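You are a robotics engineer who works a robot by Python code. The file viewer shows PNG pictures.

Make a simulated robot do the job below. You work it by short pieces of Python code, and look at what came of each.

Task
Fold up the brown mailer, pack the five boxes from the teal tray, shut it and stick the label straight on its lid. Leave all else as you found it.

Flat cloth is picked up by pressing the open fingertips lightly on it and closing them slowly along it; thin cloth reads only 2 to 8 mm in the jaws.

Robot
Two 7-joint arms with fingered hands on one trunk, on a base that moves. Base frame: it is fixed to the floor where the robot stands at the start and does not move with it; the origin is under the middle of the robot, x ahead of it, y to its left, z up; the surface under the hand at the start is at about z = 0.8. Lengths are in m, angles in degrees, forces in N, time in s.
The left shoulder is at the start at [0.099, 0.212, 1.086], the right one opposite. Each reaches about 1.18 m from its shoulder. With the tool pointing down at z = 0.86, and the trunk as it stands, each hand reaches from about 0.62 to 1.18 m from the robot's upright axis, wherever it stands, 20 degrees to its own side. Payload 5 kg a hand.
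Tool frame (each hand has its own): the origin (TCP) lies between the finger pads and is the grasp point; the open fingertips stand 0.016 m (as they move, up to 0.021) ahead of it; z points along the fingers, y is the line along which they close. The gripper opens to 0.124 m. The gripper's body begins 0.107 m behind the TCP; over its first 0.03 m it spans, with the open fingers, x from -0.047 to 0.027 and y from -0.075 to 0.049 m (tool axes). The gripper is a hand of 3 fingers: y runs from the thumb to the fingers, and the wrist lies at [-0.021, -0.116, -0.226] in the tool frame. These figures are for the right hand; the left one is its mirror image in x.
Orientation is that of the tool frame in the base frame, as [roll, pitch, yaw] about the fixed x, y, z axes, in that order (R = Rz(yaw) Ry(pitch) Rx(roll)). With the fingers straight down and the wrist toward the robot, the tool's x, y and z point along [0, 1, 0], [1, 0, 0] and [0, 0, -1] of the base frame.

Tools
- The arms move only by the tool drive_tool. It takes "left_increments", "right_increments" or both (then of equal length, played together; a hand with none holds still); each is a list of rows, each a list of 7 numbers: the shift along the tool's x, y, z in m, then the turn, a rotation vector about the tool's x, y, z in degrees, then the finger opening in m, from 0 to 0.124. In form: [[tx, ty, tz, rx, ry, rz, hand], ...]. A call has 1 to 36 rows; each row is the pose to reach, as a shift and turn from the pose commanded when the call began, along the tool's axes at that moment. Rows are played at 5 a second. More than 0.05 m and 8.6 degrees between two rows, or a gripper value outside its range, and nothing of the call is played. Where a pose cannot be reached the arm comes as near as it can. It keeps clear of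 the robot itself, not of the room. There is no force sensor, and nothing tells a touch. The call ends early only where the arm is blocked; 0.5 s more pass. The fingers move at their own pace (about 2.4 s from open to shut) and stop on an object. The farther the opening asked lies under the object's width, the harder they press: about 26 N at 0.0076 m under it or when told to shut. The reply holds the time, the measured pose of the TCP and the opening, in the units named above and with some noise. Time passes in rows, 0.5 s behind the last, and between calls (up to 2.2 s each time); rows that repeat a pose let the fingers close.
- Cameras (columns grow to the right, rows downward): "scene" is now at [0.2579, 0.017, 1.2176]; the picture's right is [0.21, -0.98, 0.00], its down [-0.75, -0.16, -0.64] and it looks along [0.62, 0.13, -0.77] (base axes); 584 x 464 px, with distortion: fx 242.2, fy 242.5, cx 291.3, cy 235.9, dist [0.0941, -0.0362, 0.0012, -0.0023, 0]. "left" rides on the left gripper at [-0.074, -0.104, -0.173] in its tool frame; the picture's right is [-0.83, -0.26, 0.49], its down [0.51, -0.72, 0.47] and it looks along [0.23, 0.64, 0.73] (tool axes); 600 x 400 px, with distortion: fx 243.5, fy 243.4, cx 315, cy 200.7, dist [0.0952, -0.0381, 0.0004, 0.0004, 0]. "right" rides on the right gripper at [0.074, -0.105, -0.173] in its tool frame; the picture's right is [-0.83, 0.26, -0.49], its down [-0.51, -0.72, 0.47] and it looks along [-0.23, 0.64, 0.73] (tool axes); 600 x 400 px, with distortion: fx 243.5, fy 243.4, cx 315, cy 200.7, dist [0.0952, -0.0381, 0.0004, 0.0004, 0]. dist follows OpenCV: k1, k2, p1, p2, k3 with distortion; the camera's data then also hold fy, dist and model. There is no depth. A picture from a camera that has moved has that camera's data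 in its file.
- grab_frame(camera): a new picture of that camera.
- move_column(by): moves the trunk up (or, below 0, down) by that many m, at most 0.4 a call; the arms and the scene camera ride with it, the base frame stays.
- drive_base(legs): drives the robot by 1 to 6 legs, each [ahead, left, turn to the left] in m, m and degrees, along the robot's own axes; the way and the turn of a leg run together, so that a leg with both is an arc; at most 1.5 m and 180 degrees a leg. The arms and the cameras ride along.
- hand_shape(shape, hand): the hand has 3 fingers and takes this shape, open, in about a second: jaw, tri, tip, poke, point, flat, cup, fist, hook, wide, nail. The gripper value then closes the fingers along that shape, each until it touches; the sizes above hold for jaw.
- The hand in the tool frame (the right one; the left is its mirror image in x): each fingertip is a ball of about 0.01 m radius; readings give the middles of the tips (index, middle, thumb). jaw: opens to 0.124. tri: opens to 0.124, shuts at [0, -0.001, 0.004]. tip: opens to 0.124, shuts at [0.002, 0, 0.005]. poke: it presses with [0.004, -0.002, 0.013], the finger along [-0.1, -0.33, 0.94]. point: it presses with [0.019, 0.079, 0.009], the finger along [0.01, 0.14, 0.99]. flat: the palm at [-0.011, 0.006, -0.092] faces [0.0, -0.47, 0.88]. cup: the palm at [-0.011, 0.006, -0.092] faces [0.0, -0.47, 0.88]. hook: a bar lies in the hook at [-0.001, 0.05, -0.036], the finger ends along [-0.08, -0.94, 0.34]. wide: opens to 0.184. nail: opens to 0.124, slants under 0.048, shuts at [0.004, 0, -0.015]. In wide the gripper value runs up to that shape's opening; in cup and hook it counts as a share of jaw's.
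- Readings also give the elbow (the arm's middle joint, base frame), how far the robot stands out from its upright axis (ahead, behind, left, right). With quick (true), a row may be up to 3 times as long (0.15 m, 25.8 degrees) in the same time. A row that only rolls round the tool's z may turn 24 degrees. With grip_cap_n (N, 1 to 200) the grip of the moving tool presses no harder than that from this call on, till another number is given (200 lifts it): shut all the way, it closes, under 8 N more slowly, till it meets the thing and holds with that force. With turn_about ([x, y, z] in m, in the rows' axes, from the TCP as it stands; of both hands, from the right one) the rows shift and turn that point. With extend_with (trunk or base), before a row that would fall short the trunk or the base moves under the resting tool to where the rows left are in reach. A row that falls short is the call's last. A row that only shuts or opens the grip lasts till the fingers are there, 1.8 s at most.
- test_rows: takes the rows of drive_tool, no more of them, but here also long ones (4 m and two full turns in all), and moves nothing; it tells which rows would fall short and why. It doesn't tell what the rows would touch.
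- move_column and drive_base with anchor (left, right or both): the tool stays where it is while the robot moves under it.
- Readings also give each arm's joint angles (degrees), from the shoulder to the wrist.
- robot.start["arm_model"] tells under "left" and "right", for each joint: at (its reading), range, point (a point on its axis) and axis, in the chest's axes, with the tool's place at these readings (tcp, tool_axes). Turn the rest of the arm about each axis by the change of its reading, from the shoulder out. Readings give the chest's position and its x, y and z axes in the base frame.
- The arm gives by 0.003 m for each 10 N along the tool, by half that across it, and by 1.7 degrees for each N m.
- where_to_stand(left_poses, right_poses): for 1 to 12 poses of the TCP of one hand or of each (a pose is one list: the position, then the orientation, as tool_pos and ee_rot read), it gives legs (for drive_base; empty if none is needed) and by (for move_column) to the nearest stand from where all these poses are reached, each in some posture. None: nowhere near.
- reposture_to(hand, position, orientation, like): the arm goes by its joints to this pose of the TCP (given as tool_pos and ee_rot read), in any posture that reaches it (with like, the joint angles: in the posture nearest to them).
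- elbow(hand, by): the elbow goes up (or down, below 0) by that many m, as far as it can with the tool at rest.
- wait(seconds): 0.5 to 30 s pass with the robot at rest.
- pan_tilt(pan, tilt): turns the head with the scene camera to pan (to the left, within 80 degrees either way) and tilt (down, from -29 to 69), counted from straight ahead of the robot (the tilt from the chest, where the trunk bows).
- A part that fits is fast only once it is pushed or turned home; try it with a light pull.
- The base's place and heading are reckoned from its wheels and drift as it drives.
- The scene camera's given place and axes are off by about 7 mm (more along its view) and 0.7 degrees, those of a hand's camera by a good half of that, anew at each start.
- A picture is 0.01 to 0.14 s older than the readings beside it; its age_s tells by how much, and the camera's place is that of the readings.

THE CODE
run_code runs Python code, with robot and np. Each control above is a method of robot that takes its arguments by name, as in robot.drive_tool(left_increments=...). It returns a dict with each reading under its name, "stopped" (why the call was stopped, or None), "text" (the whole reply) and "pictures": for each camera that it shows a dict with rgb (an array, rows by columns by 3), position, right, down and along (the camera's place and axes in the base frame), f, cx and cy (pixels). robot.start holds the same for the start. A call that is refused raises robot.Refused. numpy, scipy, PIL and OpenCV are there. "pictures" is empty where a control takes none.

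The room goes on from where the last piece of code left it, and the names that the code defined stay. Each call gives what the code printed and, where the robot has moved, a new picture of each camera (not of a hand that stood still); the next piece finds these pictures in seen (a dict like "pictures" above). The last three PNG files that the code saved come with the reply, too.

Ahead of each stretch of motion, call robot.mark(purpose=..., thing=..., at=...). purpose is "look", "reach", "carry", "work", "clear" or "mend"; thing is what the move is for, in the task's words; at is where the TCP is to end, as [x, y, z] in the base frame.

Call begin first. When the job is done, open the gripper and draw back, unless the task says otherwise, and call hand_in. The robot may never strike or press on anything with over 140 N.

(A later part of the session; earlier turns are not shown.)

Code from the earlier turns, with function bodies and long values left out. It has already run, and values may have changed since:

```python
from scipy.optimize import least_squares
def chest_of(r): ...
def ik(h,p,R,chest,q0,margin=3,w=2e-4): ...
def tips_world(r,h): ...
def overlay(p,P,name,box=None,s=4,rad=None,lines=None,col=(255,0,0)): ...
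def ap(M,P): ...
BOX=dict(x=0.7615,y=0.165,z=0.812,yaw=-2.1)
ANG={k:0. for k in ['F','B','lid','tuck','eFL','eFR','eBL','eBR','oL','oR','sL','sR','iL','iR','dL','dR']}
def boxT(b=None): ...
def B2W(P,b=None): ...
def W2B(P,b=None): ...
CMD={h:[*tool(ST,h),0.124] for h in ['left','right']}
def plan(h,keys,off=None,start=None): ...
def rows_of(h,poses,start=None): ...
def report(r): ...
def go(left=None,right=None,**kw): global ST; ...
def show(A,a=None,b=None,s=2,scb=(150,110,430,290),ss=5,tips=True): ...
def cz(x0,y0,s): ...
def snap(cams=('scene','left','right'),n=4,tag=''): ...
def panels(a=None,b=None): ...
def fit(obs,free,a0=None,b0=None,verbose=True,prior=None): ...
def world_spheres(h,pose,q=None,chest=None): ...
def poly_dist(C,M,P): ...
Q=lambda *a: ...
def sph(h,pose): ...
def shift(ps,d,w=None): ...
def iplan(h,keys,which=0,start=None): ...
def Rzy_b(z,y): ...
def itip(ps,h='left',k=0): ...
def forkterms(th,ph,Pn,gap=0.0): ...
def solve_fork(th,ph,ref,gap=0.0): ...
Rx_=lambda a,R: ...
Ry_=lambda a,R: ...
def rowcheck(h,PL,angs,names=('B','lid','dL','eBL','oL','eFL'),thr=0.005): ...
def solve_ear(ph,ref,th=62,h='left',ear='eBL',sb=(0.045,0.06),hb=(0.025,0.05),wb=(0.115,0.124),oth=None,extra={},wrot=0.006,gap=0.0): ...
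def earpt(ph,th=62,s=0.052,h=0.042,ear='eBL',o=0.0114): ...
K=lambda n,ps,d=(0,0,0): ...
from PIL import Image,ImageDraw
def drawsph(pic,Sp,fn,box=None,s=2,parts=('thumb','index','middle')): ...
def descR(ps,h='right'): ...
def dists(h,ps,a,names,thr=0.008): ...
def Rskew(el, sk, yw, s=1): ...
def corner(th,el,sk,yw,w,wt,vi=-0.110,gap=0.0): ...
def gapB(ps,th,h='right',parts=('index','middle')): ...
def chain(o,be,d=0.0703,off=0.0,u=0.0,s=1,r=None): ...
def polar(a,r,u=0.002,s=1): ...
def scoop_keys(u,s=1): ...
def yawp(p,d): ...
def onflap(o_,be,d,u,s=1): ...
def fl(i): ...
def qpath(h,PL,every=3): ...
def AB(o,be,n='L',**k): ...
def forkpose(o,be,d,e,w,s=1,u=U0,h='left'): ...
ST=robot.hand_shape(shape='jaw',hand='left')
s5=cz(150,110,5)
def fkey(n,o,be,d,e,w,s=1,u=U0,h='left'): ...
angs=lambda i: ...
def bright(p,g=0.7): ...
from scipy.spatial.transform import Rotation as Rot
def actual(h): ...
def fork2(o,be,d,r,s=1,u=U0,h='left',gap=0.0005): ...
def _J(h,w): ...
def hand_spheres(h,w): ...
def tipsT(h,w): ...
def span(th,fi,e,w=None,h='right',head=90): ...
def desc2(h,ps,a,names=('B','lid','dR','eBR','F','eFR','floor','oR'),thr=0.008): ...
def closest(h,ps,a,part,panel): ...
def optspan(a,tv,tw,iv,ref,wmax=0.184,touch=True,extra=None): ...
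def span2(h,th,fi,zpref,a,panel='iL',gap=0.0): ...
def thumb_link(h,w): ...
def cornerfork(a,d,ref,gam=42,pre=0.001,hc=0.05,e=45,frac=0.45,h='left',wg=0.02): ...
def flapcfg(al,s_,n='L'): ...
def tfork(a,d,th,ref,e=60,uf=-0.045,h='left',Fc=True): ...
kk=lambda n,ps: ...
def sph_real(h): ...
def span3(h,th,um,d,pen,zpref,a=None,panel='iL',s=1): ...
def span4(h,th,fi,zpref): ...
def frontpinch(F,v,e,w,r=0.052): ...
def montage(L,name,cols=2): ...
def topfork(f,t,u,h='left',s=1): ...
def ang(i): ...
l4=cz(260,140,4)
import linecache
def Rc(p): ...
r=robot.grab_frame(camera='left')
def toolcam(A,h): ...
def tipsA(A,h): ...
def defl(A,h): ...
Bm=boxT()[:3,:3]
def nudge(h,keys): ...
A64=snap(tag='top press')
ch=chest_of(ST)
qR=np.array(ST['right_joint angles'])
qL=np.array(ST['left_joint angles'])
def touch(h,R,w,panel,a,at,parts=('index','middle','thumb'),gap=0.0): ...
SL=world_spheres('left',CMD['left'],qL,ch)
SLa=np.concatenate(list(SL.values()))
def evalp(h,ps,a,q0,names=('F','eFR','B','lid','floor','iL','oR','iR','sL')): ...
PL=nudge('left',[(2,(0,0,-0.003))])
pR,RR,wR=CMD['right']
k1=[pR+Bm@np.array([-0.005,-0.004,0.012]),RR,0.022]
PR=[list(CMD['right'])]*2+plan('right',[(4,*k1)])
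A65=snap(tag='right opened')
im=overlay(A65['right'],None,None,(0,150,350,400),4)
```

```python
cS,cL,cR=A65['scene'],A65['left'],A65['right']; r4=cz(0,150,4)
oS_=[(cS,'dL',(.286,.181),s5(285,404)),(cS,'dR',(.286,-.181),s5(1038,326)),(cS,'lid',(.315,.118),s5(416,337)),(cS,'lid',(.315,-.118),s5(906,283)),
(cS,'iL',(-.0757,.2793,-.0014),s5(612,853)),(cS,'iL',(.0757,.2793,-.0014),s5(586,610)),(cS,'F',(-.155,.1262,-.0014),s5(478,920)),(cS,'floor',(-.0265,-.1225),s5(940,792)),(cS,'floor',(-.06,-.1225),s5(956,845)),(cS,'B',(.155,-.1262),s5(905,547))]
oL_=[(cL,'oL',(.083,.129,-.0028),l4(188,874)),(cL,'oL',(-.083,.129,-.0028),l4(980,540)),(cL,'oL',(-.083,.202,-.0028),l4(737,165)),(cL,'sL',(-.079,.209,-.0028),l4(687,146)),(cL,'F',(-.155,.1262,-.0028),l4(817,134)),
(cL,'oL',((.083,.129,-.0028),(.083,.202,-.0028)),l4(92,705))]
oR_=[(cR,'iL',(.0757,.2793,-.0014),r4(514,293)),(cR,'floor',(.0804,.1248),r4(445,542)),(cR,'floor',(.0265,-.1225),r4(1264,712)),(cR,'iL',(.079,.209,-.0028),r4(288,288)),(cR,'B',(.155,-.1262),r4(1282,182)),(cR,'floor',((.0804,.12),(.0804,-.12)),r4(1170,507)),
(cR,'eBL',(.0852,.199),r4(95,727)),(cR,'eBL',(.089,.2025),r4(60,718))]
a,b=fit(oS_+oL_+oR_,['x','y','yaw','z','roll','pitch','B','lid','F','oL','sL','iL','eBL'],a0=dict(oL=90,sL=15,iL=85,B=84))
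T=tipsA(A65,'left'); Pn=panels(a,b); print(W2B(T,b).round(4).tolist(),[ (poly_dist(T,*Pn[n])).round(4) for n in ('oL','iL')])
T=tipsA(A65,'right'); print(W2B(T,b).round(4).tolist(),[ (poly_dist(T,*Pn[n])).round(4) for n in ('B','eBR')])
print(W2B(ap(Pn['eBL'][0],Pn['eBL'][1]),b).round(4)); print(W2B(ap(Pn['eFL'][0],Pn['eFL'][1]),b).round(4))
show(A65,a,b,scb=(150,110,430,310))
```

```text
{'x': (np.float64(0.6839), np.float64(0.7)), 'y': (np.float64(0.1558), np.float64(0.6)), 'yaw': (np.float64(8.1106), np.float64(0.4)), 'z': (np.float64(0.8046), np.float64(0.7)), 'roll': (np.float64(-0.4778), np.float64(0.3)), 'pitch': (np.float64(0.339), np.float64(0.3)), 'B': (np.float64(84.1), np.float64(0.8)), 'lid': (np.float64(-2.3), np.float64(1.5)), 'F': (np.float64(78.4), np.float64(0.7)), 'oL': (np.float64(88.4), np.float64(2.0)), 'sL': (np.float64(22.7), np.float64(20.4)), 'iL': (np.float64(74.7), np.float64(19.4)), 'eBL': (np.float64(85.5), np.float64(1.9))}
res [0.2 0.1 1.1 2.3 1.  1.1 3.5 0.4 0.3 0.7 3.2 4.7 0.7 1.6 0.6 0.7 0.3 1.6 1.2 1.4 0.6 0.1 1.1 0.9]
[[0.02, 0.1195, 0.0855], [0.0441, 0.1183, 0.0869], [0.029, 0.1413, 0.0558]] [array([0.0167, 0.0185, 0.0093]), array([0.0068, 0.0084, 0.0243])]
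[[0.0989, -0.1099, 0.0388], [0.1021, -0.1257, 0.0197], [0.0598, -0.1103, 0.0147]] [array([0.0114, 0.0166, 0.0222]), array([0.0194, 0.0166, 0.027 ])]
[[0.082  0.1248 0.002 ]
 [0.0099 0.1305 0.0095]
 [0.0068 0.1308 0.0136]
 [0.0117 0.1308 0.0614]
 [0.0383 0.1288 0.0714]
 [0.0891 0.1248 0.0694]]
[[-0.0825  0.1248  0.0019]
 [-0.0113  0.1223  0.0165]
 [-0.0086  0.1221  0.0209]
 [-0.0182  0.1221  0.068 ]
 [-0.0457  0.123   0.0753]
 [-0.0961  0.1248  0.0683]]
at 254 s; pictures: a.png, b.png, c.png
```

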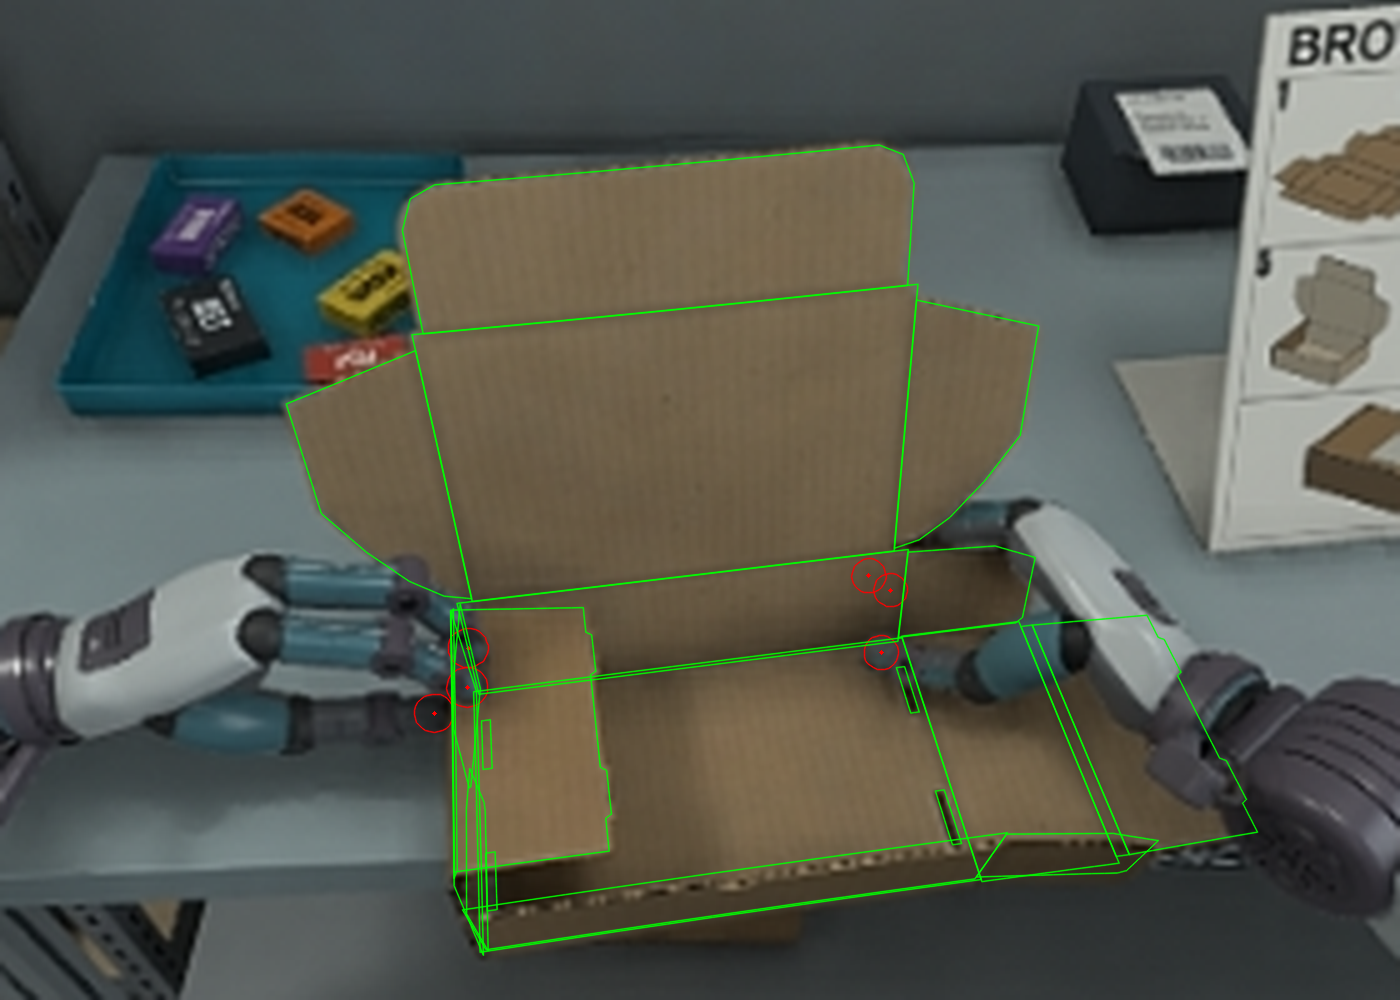

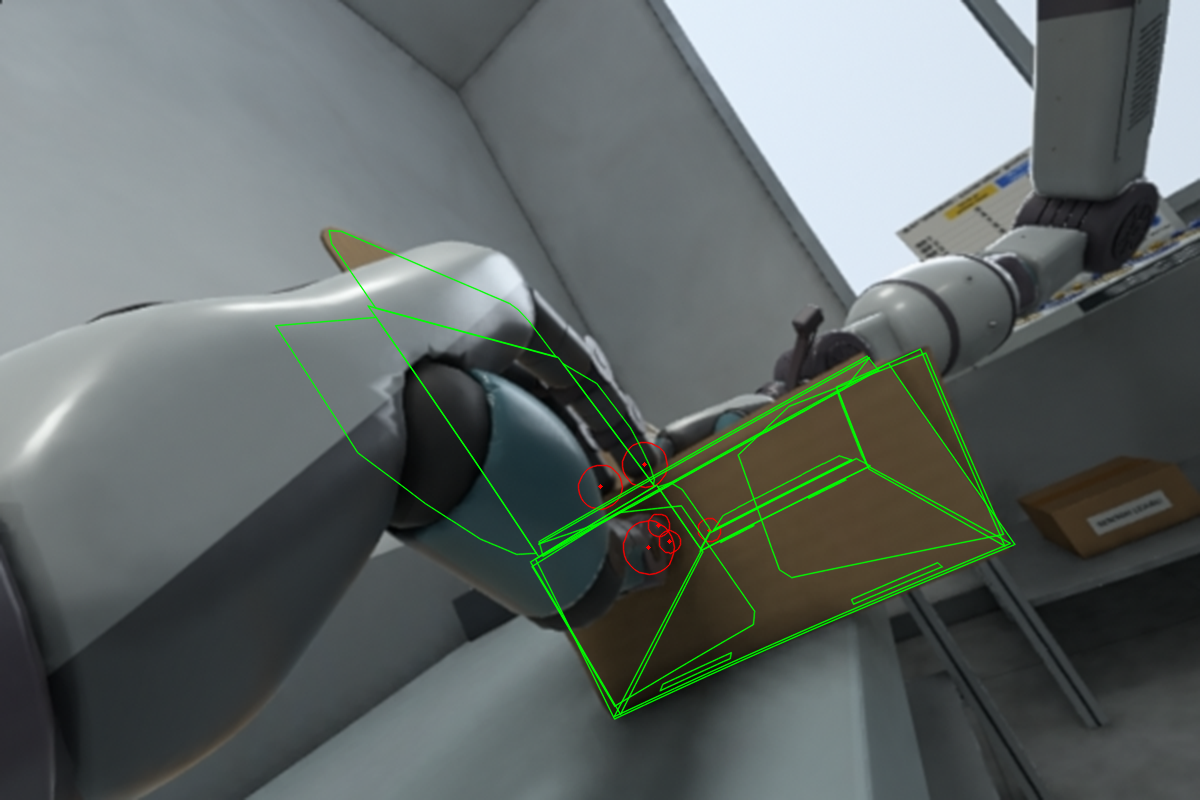

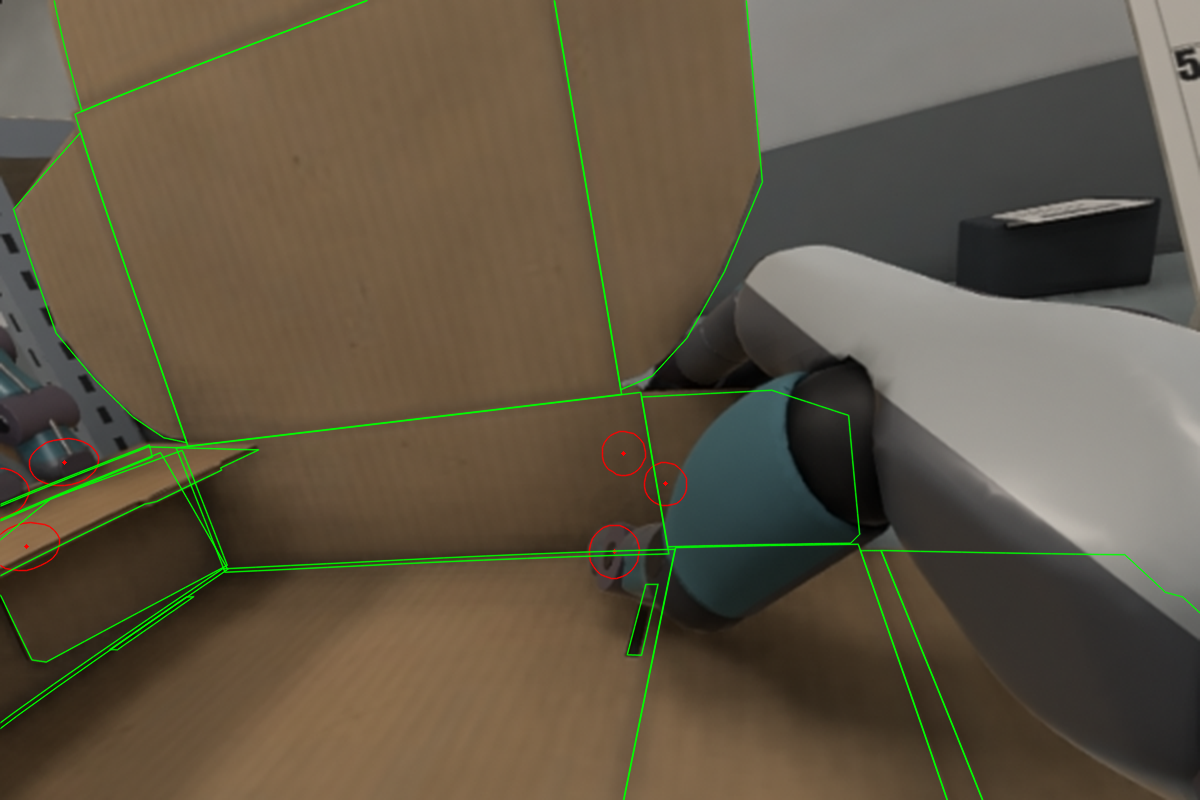

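```python
BOX.update(x=0.6839,y=0.1558,yaw=8.1); Bm=boxT()[:3,:3]; ANG.update(F=78.4,B=84,oL=89.5,sL=23,iL=75,lid=-2,eBL=90,eFL=92)
ch=chest_of(ST); qL=np.array(ST['left_joint angles'])
def cgrip(ix,phi,w,psi=45.):
    """left corner grip: index tip at ix (box); index->middle tilted psi below +v; phi swings the thumb"""
    x=np.array([0,np.cos(np.radians(psi)),-np.sin(np.radians(psi))]); n=np.cross([1,0,0],x); n*=np.sign(n[2])
    y=np.array([1,0,0])*np.cos(np.radians(phi))+n*np.sin(np.radians(phi)); R=Bm@np.stack([x,y,np.cross(x,y)],1)
    return [B2W(ix)-R@tipsT('left',w)[0],R,w]
for u0,w in((0.02,0.108),(0.0,0.088)):
  for phi in(-10,0,10,20,27):
    ps=cgrip((u0,0.1225,0.087),phi,w); q,e,ea=ik('left',ps[0],ps[1],ch,qL)
    print(u0,phi,np.round(q),round(e,3),round(ea,1),end=''); desc2('left',ps,dict(F=78 if phi<15 else 90),names=('F','oL','sL','iL','eFL','dL','lid'),thr=0.004)
ps=cgrip((0.02,0.1225,0.087),27,0.108)
print(robot.test_rows(left_increments=rows_of('left',[cgrip((0.02,0.1225,0.087),-10,0.108),ps]))['text'])
```

```text
0.02 -10 [ 34.  64. -26. 137.  52. -47.  75.] 0.0 0.0  w 0.108 [[0.02, 0.122, 0.087], [0.02, 0.14, 0.07], [-0.105, 0.146, 0.098]] {'in-sL': -2, 'in-iL': -2, 'mi-oL': -1, 'mi-sL': -1, 'mi-iL': 4}
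0.02 0 [ 130.   68. -144.  141.  161.   38.  -21.] 0.001 3.8  w 0.108 [[0.02, 0.122, 0.087], [0.02, 0.14, 0.07], [-0.108, 0.13, 0.082]] {'in-sL': -2, 'in-iL': -2, 'mi-oL': -1, 'mi-sL': -1, 'mi-iL': 4}
0.02 10 [ 116.   69. -132.  141.  157.   45.  -24.] 0.005 5.0  w 0.108 [[0.02, 0.122, 0.087], [0.02, 0.14, 0.07], [-0.106, 0.114, 0.067]] {'in-sL': -2, 'in-iL': -2, 'mi-oL': -1, 'mi-sL': -1, 'mi-iL': 4, 'th-F': -3, 'th-eFL': 0}
0.02 20 [ 49.  67. -67. 141. 151.  51. -44.] 0.006 5.8  w 0.108 [[0.02, 0.122, 0.087], [0.02, 0.14, 0.07], [-0.101, 0.099, 0.051]] {'in-sL': -2, 'in-iL': -2, 'mi-oL': -1, 'mi-sL': -1, 'mi-iL': 4}
0.02 27 [ 28.  55. -47. 141. 145.  55. -57.] 0.004 3.7  w 0.108 [[0.02, 0.122, 0.087], [0.02, 0.14, 0.07], [-0.095, 0.089, 0.041]] {'in-sL': -2, 'in-iL': -2, 'mi-oL': -1, 'mi-sL': -1, 'mi-iL': 4, 'th-F': 1}
0.0 -10 [ 31.  62. -22. 139.  51. -48.  74.] 0.0 0.0  w 0.088 [[0.0, 0.122, 0.087], [-0.0, 0.14, 0.07], [-0.106, 0.143, 0.095]] {'in-sL': -2, 'in-iL': -2, 'mi-oL': -1, 'mi-sL': -1, 'mi-iL': 4}
0.0 0 [ 130.   69. -144.  141.  161.   35.  -22.] 0.002 4.1  w 0.088 [[0.0, 0.122, 0.087], [0.0, 0.14, 0.07], [-0.108, 0.129, 0.082]] {'in-sL': -2, 'in-iL': -2, 'mi-oL': -1, 'mi-sL': -1, 'mi-iL': 4}
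0.0 10 [ 111.   71. -128.  141.  155.   42.  -24.] 0.007 7.1  w 0.088 [[0.0, 0.122, 0.087], [0.0, 0.14, 0.07], [-0.106, 0.116, 0.069]] {'in-sL': -2, 'in-iL': -2, 'mi-oL': -1, 'mi-sL': -1, 'mi-iL': 4, 'th-F': -2, 'th-eFL': 2}
0.0 20 [ 51.  68. -71. 141. 145.  49. -38.] 0.008 8.2  w 0.088 [[0.0, 0.122, 0.087], [0.0, 0.14, 0.07], [-0.102, 0.103, 0.056]] {'in-sL': -2, 'in-iL': -2, 'mi-oL': -1, 'mi-sL': -1, 'mi-iL': 4}
0.0 27 [ 30.  58. -52. 141. 139.  55. -49.] 0.006 6.3  w 0.088 [[0.0, 0.122, 0.087], [0.0, 0.14, 0.07], [-0.097, 0.095, 0.047]] {'in-sL': -2, 'in-iL': -2, 'mi-oL': -1, 'mi-sL': -1, 'mi-iL': 4, 'th-F': 3}
every row is in reach
left fingertips at the last pose, as now bent (base frame): [[0.652, 0.262, 0.877], [0.65, 0.279, 0.861], [0.619, 0.253, 0.862]]
at 254 s; pictures: scene
```

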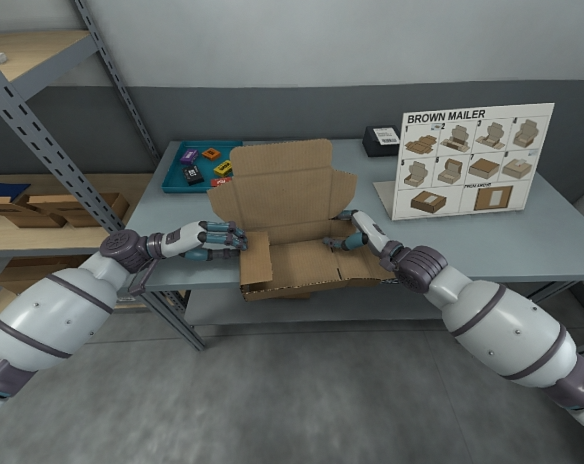

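```python
qR=np.array(ST['right_joint angles'])
def contact(h,ps,a,k,n):
    Pn=panels(a); M,P=Pn[n]; S_=sph(h,ps)[k]; d=poly_dist(S_[:,:3],M,P)-S_[:,3]; i=d.argmin(); C=S_[i,:3]; g=np.array([(poly_dist((C+1e-4*Bm[:,j])[None],M,P)-poly_dist(C[None],M,P))[0]/1e-4 for j in range(3)])
    return round(d[i]*1e3,1),W2B(C).round(3).tolist(),g.round(2).tolist()
def widefit(a,w,e,hd,ro):
    def un(x): 
        return [B2W(x[:3]*0.01),Q(hd+x[3]*5,e+x[4]*5,ro+x[5]*5),w]
    Pn=panels(a)
    def f(x):
        ps=un(x); Sp=sph('right',ps); T=W2B(tipsT('right',w)@ps[1].T+ps[0]); D=lambda k,n:(poly_dist(Sp[k][:,:3],*Pn[n])-Sp[k][:,3]).min()
        o=[10*max(0,0.0-D(k,n)) for k in('index','middle','thumb','palm') for n in('F','B','lid','floor','oR')]
        o+=[5*max(0,T[2,0]+0.09),5*max(0,0.09-T[0,0]),max(0,-0.112-T[2,1]),max(0,-0.112-T[0,1]),max(0,T[2,2]-0.06),max(0,T[0,2]-0.062),max(0,0.03-T[2,2]),max(0,0.03-T[0,2])]
        return np.r_[o,x[3:]*2e-4]*1e3
    s=least_squares(f,[0,-10,4,0,0,0]); return un(s.x),s.x,s.cost
for a,w in((dict(F=78,B=78),0.184),(dict(F=78,B=84),0.184),(dict(F=88,B=88),0.184),(dict(F=88,B=88),0.176)):
  for e in(30,50):
    ps,x,c=widefit(a,w,e,90,90)
    print(a,w,e,x.round(1),round(c,1),(Bm.T@ps[1][:,1]).round(2)); desc2('right',ps,a,thr=0.003); print('    ',contact('right',ps,a,'thumb','F'),contact('right',ps,a,'index','B'),ik('right',ps[0],ps[1],ch,qR)[1:])
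```

```text
{'F': 78, 'B': 78} 0.184 30 [ -0.  -10.    3.9  -0.   -0.    0. ] 7347.0 [ 1. -0. -0.]
  w 0.184 [[0.102, -0.113, 0.055], [0.101, -0.123, 0.034], [-0.103, -0.116, 0.049]] {'in-B': -7, 'in-lid': -1, 'in-dR': -2, 'in-eBR': -11, 'mi-B': 0, 'mi-eBR': -13, 'th-F': -10, 'th-eFR': -10}
     (np.float64(-9.8), [-0.096, -0.121, 0.052], [-0.98, 0.0, -0.21]) (np.float64(-7.1), [0.099, -0.122, 0.06], [0.98, -0.0, -0.21]) (np.float64(1.8239163343596e-06), np.float64(0.00045333137569980917))
{'F': 78, 'B': 78} 0.184 50 [ -0.5 -10.    1.5  -0.6  -0.7   0.9] 8731.8 [ 0.99 -0.11 -0.05]
  w 0.184 [[0.097, -0.118, 0.029], [0.093, -0.134, 0.013], [-0.108, -0.102, 0.035]] {'in-B': -8, 'in-eBR': -12, 'mi-B': 0, 'mi-eBR': -12, 'th-F': -11, 'th-eFR': -3}
     (np.float64(-10.8), [-0.095, -0.111, 0.044], [-0.98, 0.0, -0.21]) (np.float64(-7.6), [0.094, -0.125, 0.037], [0.98, -0.0, -0.21]) (np.float64(1.971838476493197e-08), np.float64(6.455903360494048e-05))
{'F': 78, 'B': 84} 0.184 30 [ -0. -10.   4.  -0.  -0.  -0.] 5206.3 [ 1. -0.  0.]
  w 0.184 [[0.102, -0.113, 0.056], [0.101, -0.123, 0.036], [-0.103, -0.116, 0.049]] {'in-B': -3, 'in-lid': 3, 'in-dR': -3, 'in-eBR': -8, 'mi-eBR': -10, 'th-F': -10, 'th-eFR': -10}
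     (np.float64(-9.8), [-0.097, -0.121, 0.053], [-0.98, 0.0, -0.21]) (np.float64(-2.9), [0.097, -0.131, 0.067], [0.86, -0.5, -0.09]) (np.float64(3.584151139569231e-07), np.float64(0.00031648492332080535))
{'F': 78, 'B': 84} 0.184 50 [ -1.1 -12.2   5.7  -4.7   6.   -3.4] 411.4 [ 0.99 -0.12  0.05]
  w 0.184 [[0.09, -0.129, 0.082], [0.086, -0.151, 0.077], [-0.114, -0.112, 0.07]] {'in-B': 0, 'in-lid': 0, 'in-dR': -10, 'in-eBR': 2, 'mi-dR': -3, 'mi-eBR': -2, 'th-F': 0}
     (np.float64(-0.1), [-0.102, -0.115, 0.083], [-0.34, 0.0, 0.94]) (np.float64(-0.2), [0.09, -0.129, 0.082], [0.04, -0.27, 0.96]) (np.float64(5.615013686735171e-08), np.float64(0.00015838046604247565))
{'F': 88, 'B': 88} 0.184 30 [ 1.1 -9.6  6.1  0.5 -0.6  1.5] 247.0 [ 0.99 -0.01 -0.11]
  w 0.184 [[0.114, -0.111, 0.066], [0.111, -0.12, 0.045], [-0.09, -0.112, 0.082]] {'in-dR': -5, 'mi-eBR': -3, 'th-F': 0}
     (np.float64(-0.2), [-0.083, -0.117, 0.084], [0.09, 0.0, 1.0]) (np.float64(13.5), [0.107, -0.136, 0.079], [0.87, -0.38, 0.3]) (np.float64(3.1421077169251218e-06), np.float64(0.0005323886322960832))
{'F': 88, 'B': 88} 0.184 50 [ -0.4 -10.2   5.1   0.3   0.3   1.2] 90.5 [ 1.   -0.06 -0.07]
  w 0.184 [[0.098, -0.113, 0.064], [0.095, -0.131, 0.049], [-0.107, -0.108, 0.073]] {'in-B': 0, 'in-lid': 0, 'in-dR': -12, 'in-eBR': 2, 'mi-B': 1, 'mi-dR': 0, 'mi-eBR': -2, 'th-F': 0}
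     (np.float64(-0.2), [-0.093, -0.115, 0.082], [-0.64, 0.0, 0.77]) (np.float64(-0.1), [0.096, -0.12, 0.073], [1.0, -0.0, 0.1]) (np.float64(2.617075077443868e-08), np.float64(8.435767334830686e-05))
{'F': 88, 'B': 88} 0.176 30 [ -0.2 -11.    2.1   0.7  -0.9   0.2] 150.2 [ 1.    0.06 -0.02]
  w 0.176 [[0.096, -0.114, 0.033], [0.096, -0.124, 0.012], [-0.1, -0.129, 0.029]] {'in-B': 0, 'in-eBR': -13, 'mi-B': 2, 'mi-eBR': -11, 'th-F': 0, 'th-eFR': -11}
     (np.float64(-0.2), [-0.087, -0.139, 0.036], [-0.28, -0.96, -0.01]) (np.float64(-0.1), [0.095, -0.124, 0.038], [1.0, -0.0, -0.03]) (np.float64(6.8941457233788056e-06), np.float64(0.0012547071189804963))
{'F': 88, 'B': 88} 0.176 50 [ -0.1 -10.6   5.6   0.8   0.2   1.7] 145.8 [ 0.99 -0.04 -0.09]
  w 0.176 [[0.098, -0.113, 0.063], [0.095, -0.13, 0.048], [-0.099, -0.111, 0.077]] {'in-B': 0, 'in-lid': 0, 'in-dR': -12, 'in-eBR': 2, 'mi-B': 1, 'mi-dR': 1, 'mi-eBR': -1, 'th-F': 0}
     (np.float64(-0.2), [-0.092, -0.115, 0.082], [-0.63, 0.0, 0.78]) (np.float64(-0.1), [0.096, -0.119, 0.071], [1.0, -0.0, -0.03]) (np.float64(2.5830516783948428e-08), np.float64(8.723278569749168e-05))
at 254 s; pictures: none, as the robot has not moved
```

```python
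pR,RR,wR=CMD['right']
print(W2B(tipsA(A65,'right')).round(4))
def bpinch(R,v,w_,B=91):
    """shut pinch with the TCP's tips' centre on the back wall's mid-plane"""
    M=panels(dict(B=B))['B'][0]; c=np.array([0,-0.0005,0.0045]); return [ap(M,[0.0818+w_,v,-0.0014])-R@c,R,0.0]
for nm,R in (('now',RR),('a',Q(85,30,100)),('b',Q(80,35,95)),('c',Q(80,25,100)),('d',Q(75,30,80)),('e',Q(70,35,75))):
  for v,w_ in((-0.115,0.022),(-0.10,0.025),(-0.10,0.035)):
    ps=bpinch(R,v,w_); q,e,ea=ik('right',ps[0],ps[1],ch,qR); Wc=W2B(ps[0]+R@np.array([-0.021,-0.116,-0.226]))
    print(nm,(Bm.T@R)[:,1].round(2),v,w_,'wrist',Wc.round(2),round(e,3),end=''); desc2('right',ps,dict(B=91),thr=0.003)
```

```text
[[ 0.0991 -0.1095  0.0409]
 [ 0.1023 -0.1254  0.022 ]
 [ 0.0599 -0.1101  0.0171]]
now [ 0.89 -0.14  0.43] -0.115 0.022 wrist [-0.11 -0.28  0.09] 0.0  w 0.000 [[0.089, -0.11, 0.031], [0.095, -0.127, 0.014], [0.072, -0.114, 0.017]] {'in-B': -3, 'in-eBR': 1, 'mi-B': 2, 'mi-eBR': 2, 'th-B': -3}
now [ 0.89 -0.14  0.43] -0.1 0.025 wrist [-0.11 -0.26  0.09] 0.0  w 0.000 [[0.089, -0.095, 0.034], [0.094, -0.112, 0.017], [0.072, -0.099, 0.02]] {'in-B': -3, 'in-dR': -6, 'mi-B': 2, 'th-B': -3}
now [ 0.89 -0.14  0.43] -0.1 0.035 wrist [-0.11 -0.26  0.1 ] 0.0  w 0.000 [[0.089, -0.095, 0.044], [0.094, -0.112, 0.027], [0.072, -0.099, 0.03]] {'in-B': -3, 'in-dR': -12, 'mi-B': 2, 'th-B': -3, 'pa-dR': 3}
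a [ 0.97 -0.17 -0.15] -0.115 0.022 wrist [-0.05 -0.3   0.14] 0.0  w 0.000 [[0.093, -0.113, 0.026], [0.088, -0.124, 0.005], [0.072, -0.114, 0.022]] {'in-B': 1, 'mi-B': -5, 'mi-eBR': -5, 'mi-floor': -2, 'mi-oR': -2, 'th-B': -2, 'mi-table': -2}
a [ 0.97 -0.17 -0.15] -0.1 0.025 wrist [-0.05 -0.29  0.14] 0.0  w 0.000 [[0.093, -0.098, 0.029], [0.088, -0.109, 0.008], [0.072, -0.099, 0.025]] {'in-B': 1, 'mi-B': -5, 'mi-floor': 0, 'th-B': -2, 'pa-eBR': -5, 'mi-table': 1}
a [ 0.97 -0.17 -0.15] -0.1 0.035 wrist [-0.05 -0.29  0.15] 0.0  w 0.000 [[0.093, -0.098, 0.039], [0.088, -0.109, 0.018], [0.071, -0.099, 0.035]] {'in-B': 1, 'mi-B': -5, 'th-B': -2, 'pa-eBR': -1}
b [ 0.97 -0.22 -0.07] -0.115 0.022 wrist [-0.07 -0.29  0.14] 0.0  w 0.000 [[0.093, -0.112, 0.027], [0.089, -0.126, 0.007], [0.072, -0.113, 0.022]] {'in-B': 0, 'mi-B': -4, 'mi-eBR': -4, 'mi-floor': -1, 'mi-oR': -1, 'th-B': -2, 'mi-table': -1}
b [ 0.97 -0.22 -0.07] -0.1 0.025 wrist [-0.07 -0.27  0.15] 0.0  w 0.000 [[0.093, -0.097, 0.03], [0.089, -0.111, 0.01], [0.072, -0.098, 0.025]] {'in-B': 0, 'mi-B': -4, 'mi-floor': 1, 'th-B': -2, 'pa-eBR': -4, 'mi-table': 2}
b [ 0.97 -0.22 -0.07] -0.1 0.035 wrist [-0.07 -0.27  0.16] 0.0  w 0.000 [[0.093, -0.097, 0.04], [0.089, -0.111, 0.02], [0.071, -0.098, 0.035]] {'in-B': 0, 'mi-B': -4, 'th-B': -2}
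c [ 0.96 -0.24 -0.16] -0.115 0.022 wrist [-0.07 -0.3   0.12] 0.0  w 0.000 [[0.094, -0.114, 0.026], [0.088, -0.123, 0.004], [0.072, -0.113, 0.022]] {'in-B': 1, 'mi-B': -5, 'mi-eBR': -5, 'mi-floor': -3, 'mi-oR': -2, 'th-B': -2, 'mi-table': -3}
c [ 0.96 -0.24 -0.16] -0.1 0.025 wrist [-0.07 -0.29  0.12] 0.0  w 0.000 [[0.094, -0.099, 0.029], [0.088, -0.108, 0.007], [0.072, -0.098, 0.025]] {'in-B': 1, 'mi-B': -5, 'mi-floor': -1, 'th-B': -2, 'pa-eBR': -3, 'mi-table': 0}
c [ 0.96 -0.24 -0.16] -0.1 0.035 wrist [-0.07 -0.29  0.13] 0.0  w 0.000 [[0.093, -0.099, 0.039], [0.087, -0.108, 0.017], [0.072, -0.098, 0.035]] {'in-B': 1, 'mi-B': -5, 'th-B': -2, 'pa-eBR': -3}
d [ 0.97 -0.17  0.15] -0.115 0.022 wrist [-0.08 -0.3   0.1 ] 0.0  w 0.000 [[0.091, -0.112, 0.029], [0.092, -0.125, 0.008], [0.072, -0.114, 0.019]] {'in-B': -1, 'mi-B': -1, 'mi-eBR': -1, 'mi-floor': 3, 'mi-oR': 3, 'th-B': -2, 'mi-table': 1}
d [ 0.97 -0.17  0.15] -0.1 0.025 wrist [-0.08 -0.28  0.1 ] 0.0  w 0.000 [[0.091, -0.097, 0.032], [0.092, -0.11, 0.011], [0.072, -0.099, 0.022]] {'in-B': -1, 'mi-B': -1, 'th-B': -2, 'pa-eBR': -6}
d [ 0.97 -0.17  0.15] -0.1 0.035 wrist [-0.08 -0.28  0.11] 0.0  w 0.000 [[0.091, -0.097, 0.042], [0.092, -0.11, 0.021], [0.071, -0.099, 0.032]] {'in-B': -1, 'mi-B': -1, 'th-B': -2, 'pa-eBR': 1}
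e [ 0.96 -0.19  0.21] -0.115 0.022 wrist [-0.09 -0.28  0.11] 0.0  w 0.000 [[0.091, -0.112, 0.029], [0.092, -0.126, 0.01], [0.072, -0.113, 0.019]] {'in-B': -1, 'mi-B': -1, 'mi-eBR': -1, 'th-B': -2, 'mi-table': 3}
e [ 0.96 -0.19  0.21] -0.1 0.025 wrist [-0.09 -0.27  0.11] 0.0  w 0.000 [[0.091, -0.097, 0.032], [0.092, -0.111, 0.013], [0.072, -0.098, 0.022]] {'in-B': -1, 'mi-B': -1, 'th-B': -2, 'pa-eBR': 0}
e [ 0.96 -0.19  0.21] -0.1 0.035 wrist [-0.09 -0.27  0.12] 0.0  w 0.000 [[0.091, -0.097, 0.042], [0.092, -0.111, 0.023], [0.071, -0.098, 0.032]] {'in-B': -1, 'mi-B': -1, 'th-B': -2}
at 254 s; pictures: none, as the robot has not moved
```

```python
Re=Q(70,35,75); Rm=Rot.from_rotvec(0.5*Rot.from_matrix(Re@RR.T).as_rotvec()).as_matrix()@RR
k1=bpinch(Rm,-0.104,0.027); desc2('right',k1,dict(B=91),thr=0.004)
PR=plan('right',[(4,k1[0],k1[1],0.008),(2,None,None,0.0)])+[list(k1)]*2
PL=[list(CMD['left'])]*6+nudge('left',[(3,(0,0.0005,0.0055))])
robot.mark(purpose='mend',thing='back wall of the brown mailer',at=[float(x) for x in k1[0]])
go(left=PL,right=PR)
print(ST['right_fingertips'],W2B(tips_world(ST,'right')).round(4).tolist())
r=robot.move_column(by=0.07,anchor='both'); ST=r; report(r); print(r['text'].split('chest position')[1])
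A66=snap(tag='repinched, trunk up')
print(W2B(tipsA(A66,'left')).round(4).tolist(), ST['left_fingertips'],defl(A66,'left'),defl(A66,'right'))
print(W2B(tipsA(A66,'right')).round(4).tolist())
show(A66,dict(B=91,iL=70,sL=15),scb=(150,110,430,310))
```

```text
w 0.000 [[0.09, -0.1, 0.035], [0.094, -0.116, 0.017], [0.072, -0.103, 0.023]] {'in-B': -2, 'in-dR': 3, 'mi-B': 1, 'th-B': -2}
Traceback (most recent call last):
  File "code203", line 6, in <module>
    go(left=PL,right=PR)
    ~~^^^^^^^^^^^^^^^^^^
  File "code11", line 62, in go
    report(r); return r
    ~~~~~~^^^
  File "code11", line 43, in report
    p,R=tool(r,h); print(h,'pos',p,'err mm',np.round((p-CMD[h][0])*1e3,1),'rot err',np.round(Rot.from_matrix(R@CMD[h][1].T).as_rotvec(degrees=True),1),'w',r[h+'_width'],r[h+'_shape'],'q',np.round(r[h+'_joint angles']),'elb',np.round(r[h+'_elbow'],2))
        ~~~~^^^^^
  File "code6", line 12, in tool
    def tool(r,h): return np.array(r[h+'_tool_pos']),Re(r[h+'_ee_rot'])
                                                     ~~^^^^^^^^^^^^^^^^
TypeError: 'numpy.ndarray' object is not callable
at 257 s; pictures: scene, right, left
```

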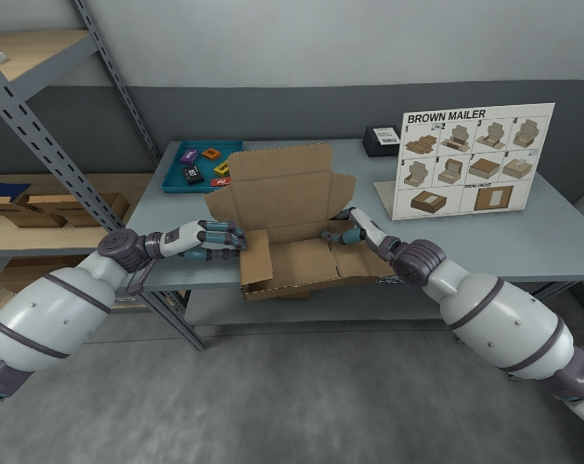

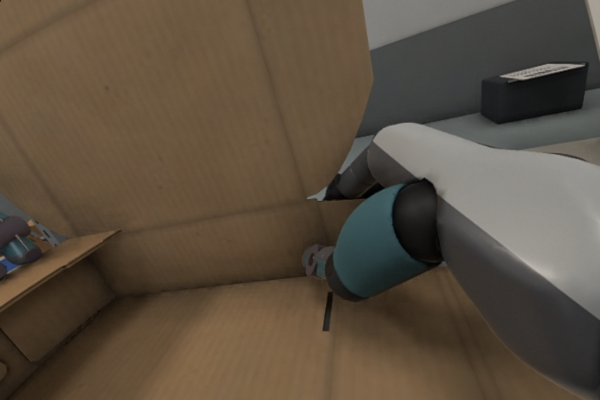

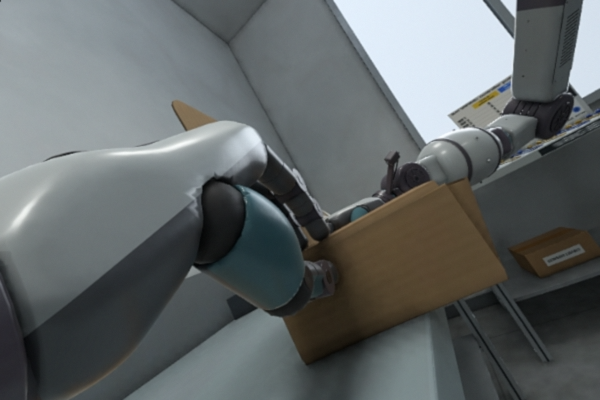

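```python
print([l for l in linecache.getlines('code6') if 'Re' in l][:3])
Re=lambda e:Rot.from_euler('xyz',e,degrees=True).as_matrix()
import types
FUN={k:v for k,v in globals().items() if isinstance(v,types.FunctionType)}
print(sorted(FUN))
report(ST)
A66=snap(tag='repinched')
print(W2B(tipsA(A66,'left')).round(4).tolist(), ST['left_fingertips'],defl(A66,'left'),defl(A66,'right'))
print(W2B(tipsA(A66,'right')).round(4).tolist(),ST['right_fingertips'])
show(A66,dict(B=91,iL=70,sL=15),scb=(150,110,430,310))
```

```text
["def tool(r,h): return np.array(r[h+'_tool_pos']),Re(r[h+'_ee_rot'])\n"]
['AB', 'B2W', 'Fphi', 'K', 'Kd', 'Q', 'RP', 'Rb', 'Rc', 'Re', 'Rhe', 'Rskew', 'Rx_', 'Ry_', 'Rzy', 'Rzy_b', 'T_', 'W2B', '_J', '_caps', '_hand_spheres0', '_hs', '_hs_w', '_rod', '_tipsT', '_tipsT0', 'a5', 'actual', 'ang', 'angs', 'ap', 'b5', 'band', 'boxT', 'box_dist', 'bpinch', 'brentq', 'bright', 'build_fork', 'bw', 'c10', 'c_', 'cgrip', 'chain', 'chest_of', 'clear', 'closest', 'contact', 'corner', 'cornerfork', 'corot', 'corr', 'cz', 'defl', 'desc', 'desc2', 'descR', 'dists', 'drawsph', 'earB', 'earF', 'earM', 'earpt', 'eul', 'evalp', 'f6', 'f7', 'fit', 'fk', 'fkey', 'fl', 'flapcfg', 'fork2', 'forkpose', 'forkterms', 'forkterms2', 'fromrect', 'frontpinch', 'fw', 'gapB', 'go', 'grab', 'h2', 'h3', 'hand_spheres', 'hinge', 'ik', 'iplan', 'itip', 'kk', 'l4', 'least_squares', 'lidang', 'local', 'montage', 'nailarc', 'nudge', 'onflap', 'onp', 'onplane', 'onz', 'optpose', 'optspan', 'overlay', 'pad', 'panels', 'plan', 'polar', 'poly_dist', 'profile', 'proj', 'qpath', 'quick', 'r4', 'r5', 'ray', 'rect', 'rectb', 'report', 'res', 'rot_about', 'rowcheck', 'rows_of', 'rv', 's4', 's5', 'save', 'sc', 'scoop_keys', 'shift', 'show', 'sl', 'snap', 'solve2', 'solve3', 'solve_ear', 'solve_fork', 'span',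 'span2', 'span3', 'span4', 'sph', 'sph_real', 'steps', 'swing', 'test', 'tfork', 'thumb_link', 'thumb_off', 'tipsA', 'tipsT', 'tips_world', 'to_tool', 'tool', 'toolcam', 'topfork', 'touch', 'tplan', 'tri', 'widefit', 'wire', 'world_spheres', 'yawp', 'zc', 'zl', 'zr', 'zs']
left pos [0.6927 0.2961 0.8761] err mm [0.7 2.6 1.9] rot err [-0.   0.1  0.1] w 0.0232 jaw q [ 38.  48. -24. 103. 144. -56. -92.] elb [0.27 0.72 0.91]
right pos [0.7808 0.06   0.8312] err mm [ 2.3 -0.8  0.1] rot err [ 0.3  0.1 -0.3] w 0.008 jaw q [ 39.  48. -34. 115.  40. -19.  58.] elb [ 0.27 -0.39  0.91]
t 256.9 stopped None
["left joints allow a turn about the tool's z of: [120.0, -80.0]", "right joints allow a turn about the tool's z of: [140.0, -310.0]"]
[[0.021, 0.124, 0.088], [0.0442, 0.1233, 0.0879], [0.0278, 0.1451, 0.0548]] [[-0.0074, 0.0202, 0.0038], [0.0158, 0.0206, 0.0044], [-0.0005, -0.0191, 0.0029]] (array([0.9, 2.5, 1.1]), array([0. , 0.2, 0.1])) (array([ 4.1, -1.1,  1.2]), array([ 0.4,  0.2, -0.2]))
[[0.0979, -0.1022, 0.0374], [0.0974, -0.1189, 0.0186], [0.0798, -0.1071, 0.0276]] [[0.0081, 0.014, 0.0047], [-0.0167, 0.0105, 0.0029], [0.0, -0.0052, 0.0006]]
at 257 s; pictures: a.png, b.png, c.png
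```

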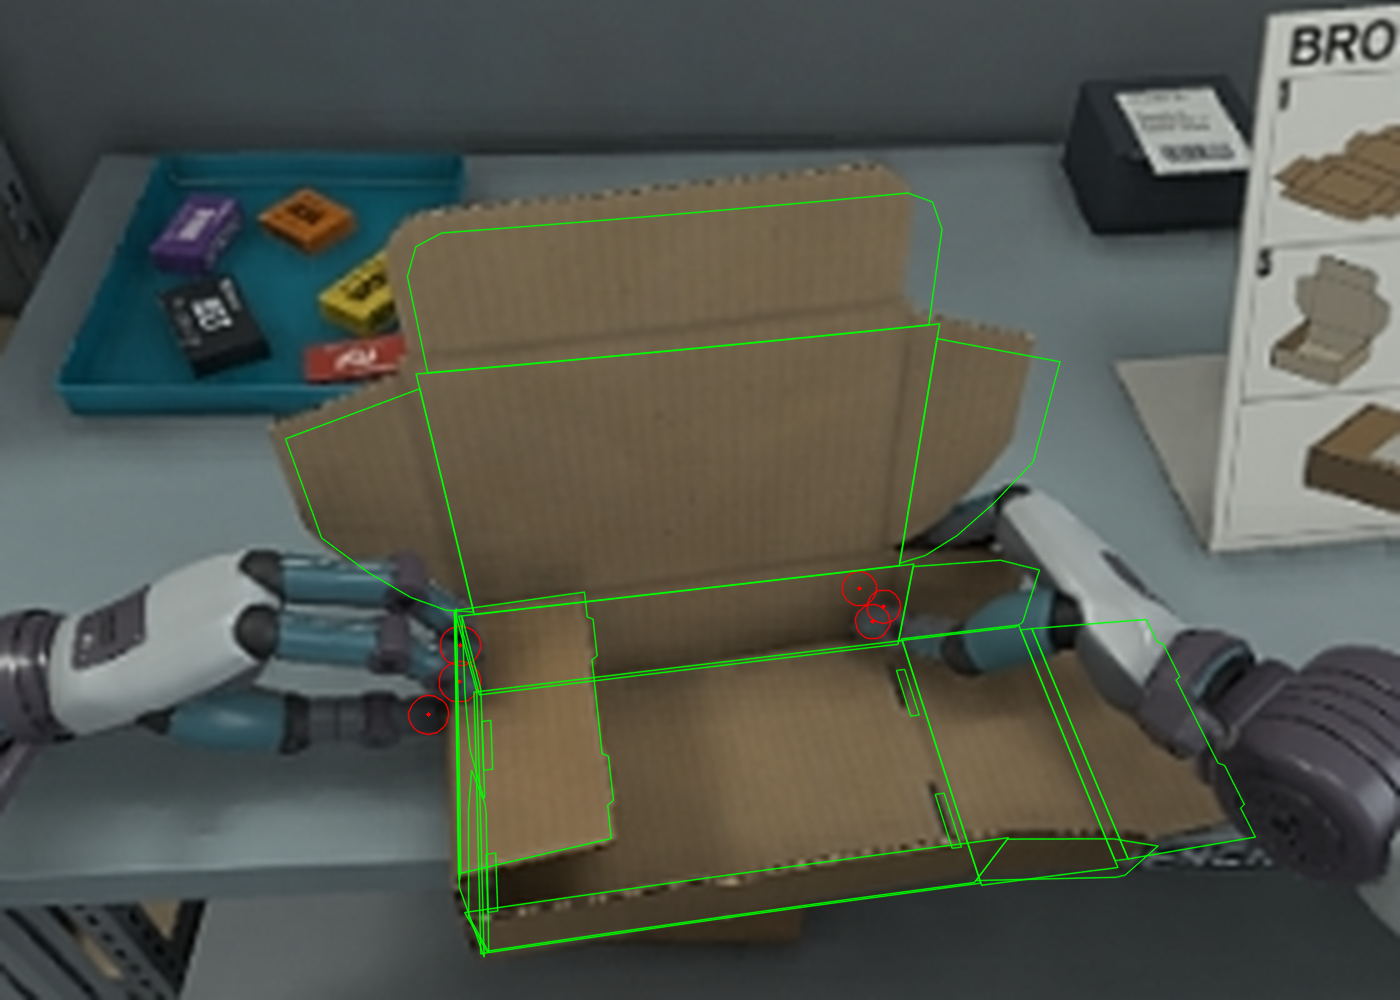

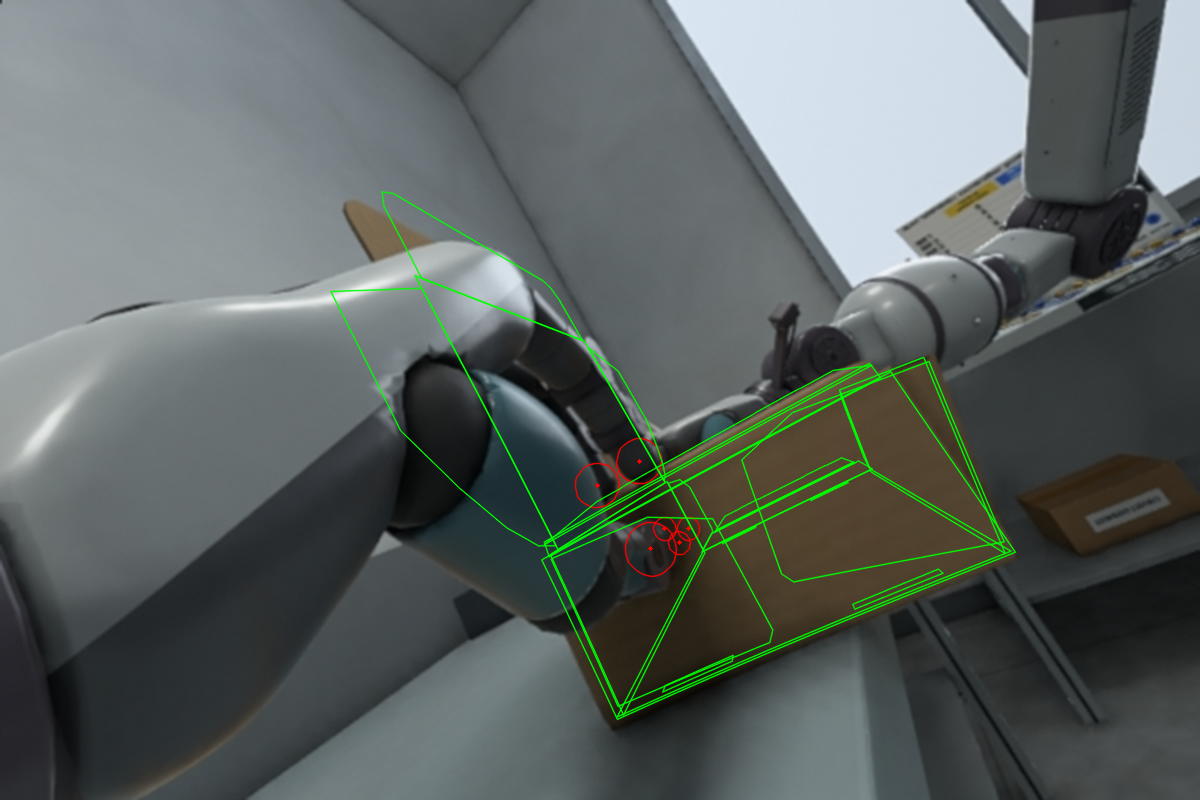

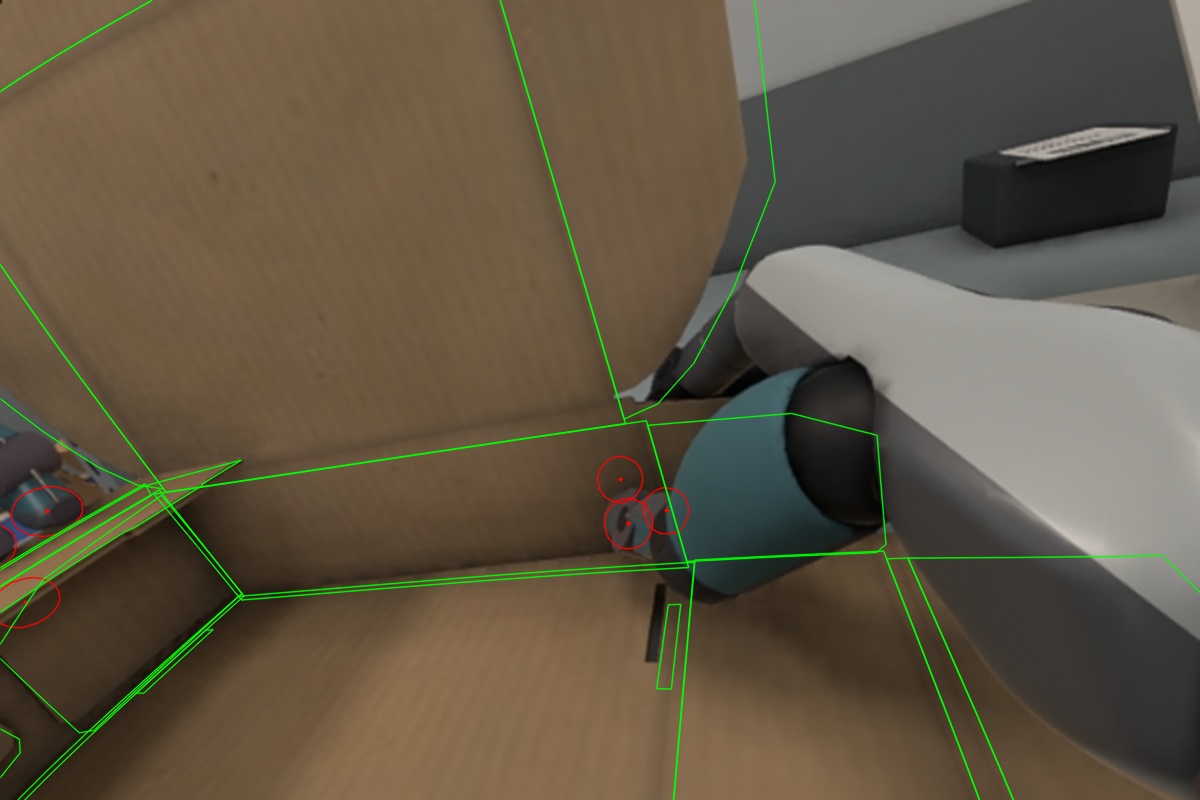

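```python
robot.mark(purpose='reach',thing='left front corner of the brown mailer',at=[float(x) for x in CMD['left'][0]])
r=robot.move_column(by=0.07,anchor='both'); ST=r; report(r); print(r['text'].split('chest position')[1])
A67=snap(tag='trunk up')
print(W2B(tipsA(A67,'left')).round(4).tolist(), ST['left_fingertips'],defl(A67,'left'),defl(A67,'right'))
print(W2B(tipsA(A67,'right')).round(4).tolist(),ST['right_fingertips'])
overlay(A67['scene'],None,'a.png',(150,110,430,310),5)
overlay(A67['left'],None,'b.png',(260,140,540,400),4)
im=overlay(A67['right'],None,None,(0,150,350,400),4); Image.fromarray(np.clip(im*1.9,0,255).astype(np.uint8)).save('c.png')
```

```text
left pos [0.6926 0.2963 0.8761] err mm [0.6 2.8 1.9] rot err [-0.   0.2 -0. ] w 0.0222 jaw q [ 33.  43. -28.  92. 144. -61. -99.] elb [0.26 0.69 0.96]
right pos [0.7806 0.0598 0.8301] err mm [ 2.1 -1.  -1. ] rot err [ 0.4  0.5 -0.4] w 0.0086 jaw q [ 36.  47. -43. 104.  39. -10.  57.] elb [ 0.27 -0.38  0.98]
t 258.7 stopped None
: [0.1359, 0.1612, 1.3135]
chest axes: [[0.938, 0.0, -0.3466], [0.0, 1.0, 0.0], [0.3466, 0.0, 0.938]]
head pan, tilt: [0.0, 50.4]
[[0.021, 0.1242, 0.0879], [0.0442, 0.1236, 0.0878], [0.0279, 0.1445, 0.0554]] [[-0.0074, 0.0202, 0.0038], [0.0158, 0.0206, 0.0044], [-0.0003, -0.018, 0.0033]] (array([0.9, 2.8, 1. ]), array([-0.1,  0.2,  0. ])) (array([ 2.7, -1.5, -1.1]), array([ 0.4,  0.6, -0.4]))
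[[0.0966, -0.1027, 0.035], [0.0956, -0.1186, 0.0181], [0.0783, -0.1075, 0.0253]] [[0.0081, 0.014, 0.0047], [-0.0148, 0.0107, 0.0024], [0.0, -0.0052, 0.0006]]
at 259 s; pictures: scene, a.png, b.png, c.png
```

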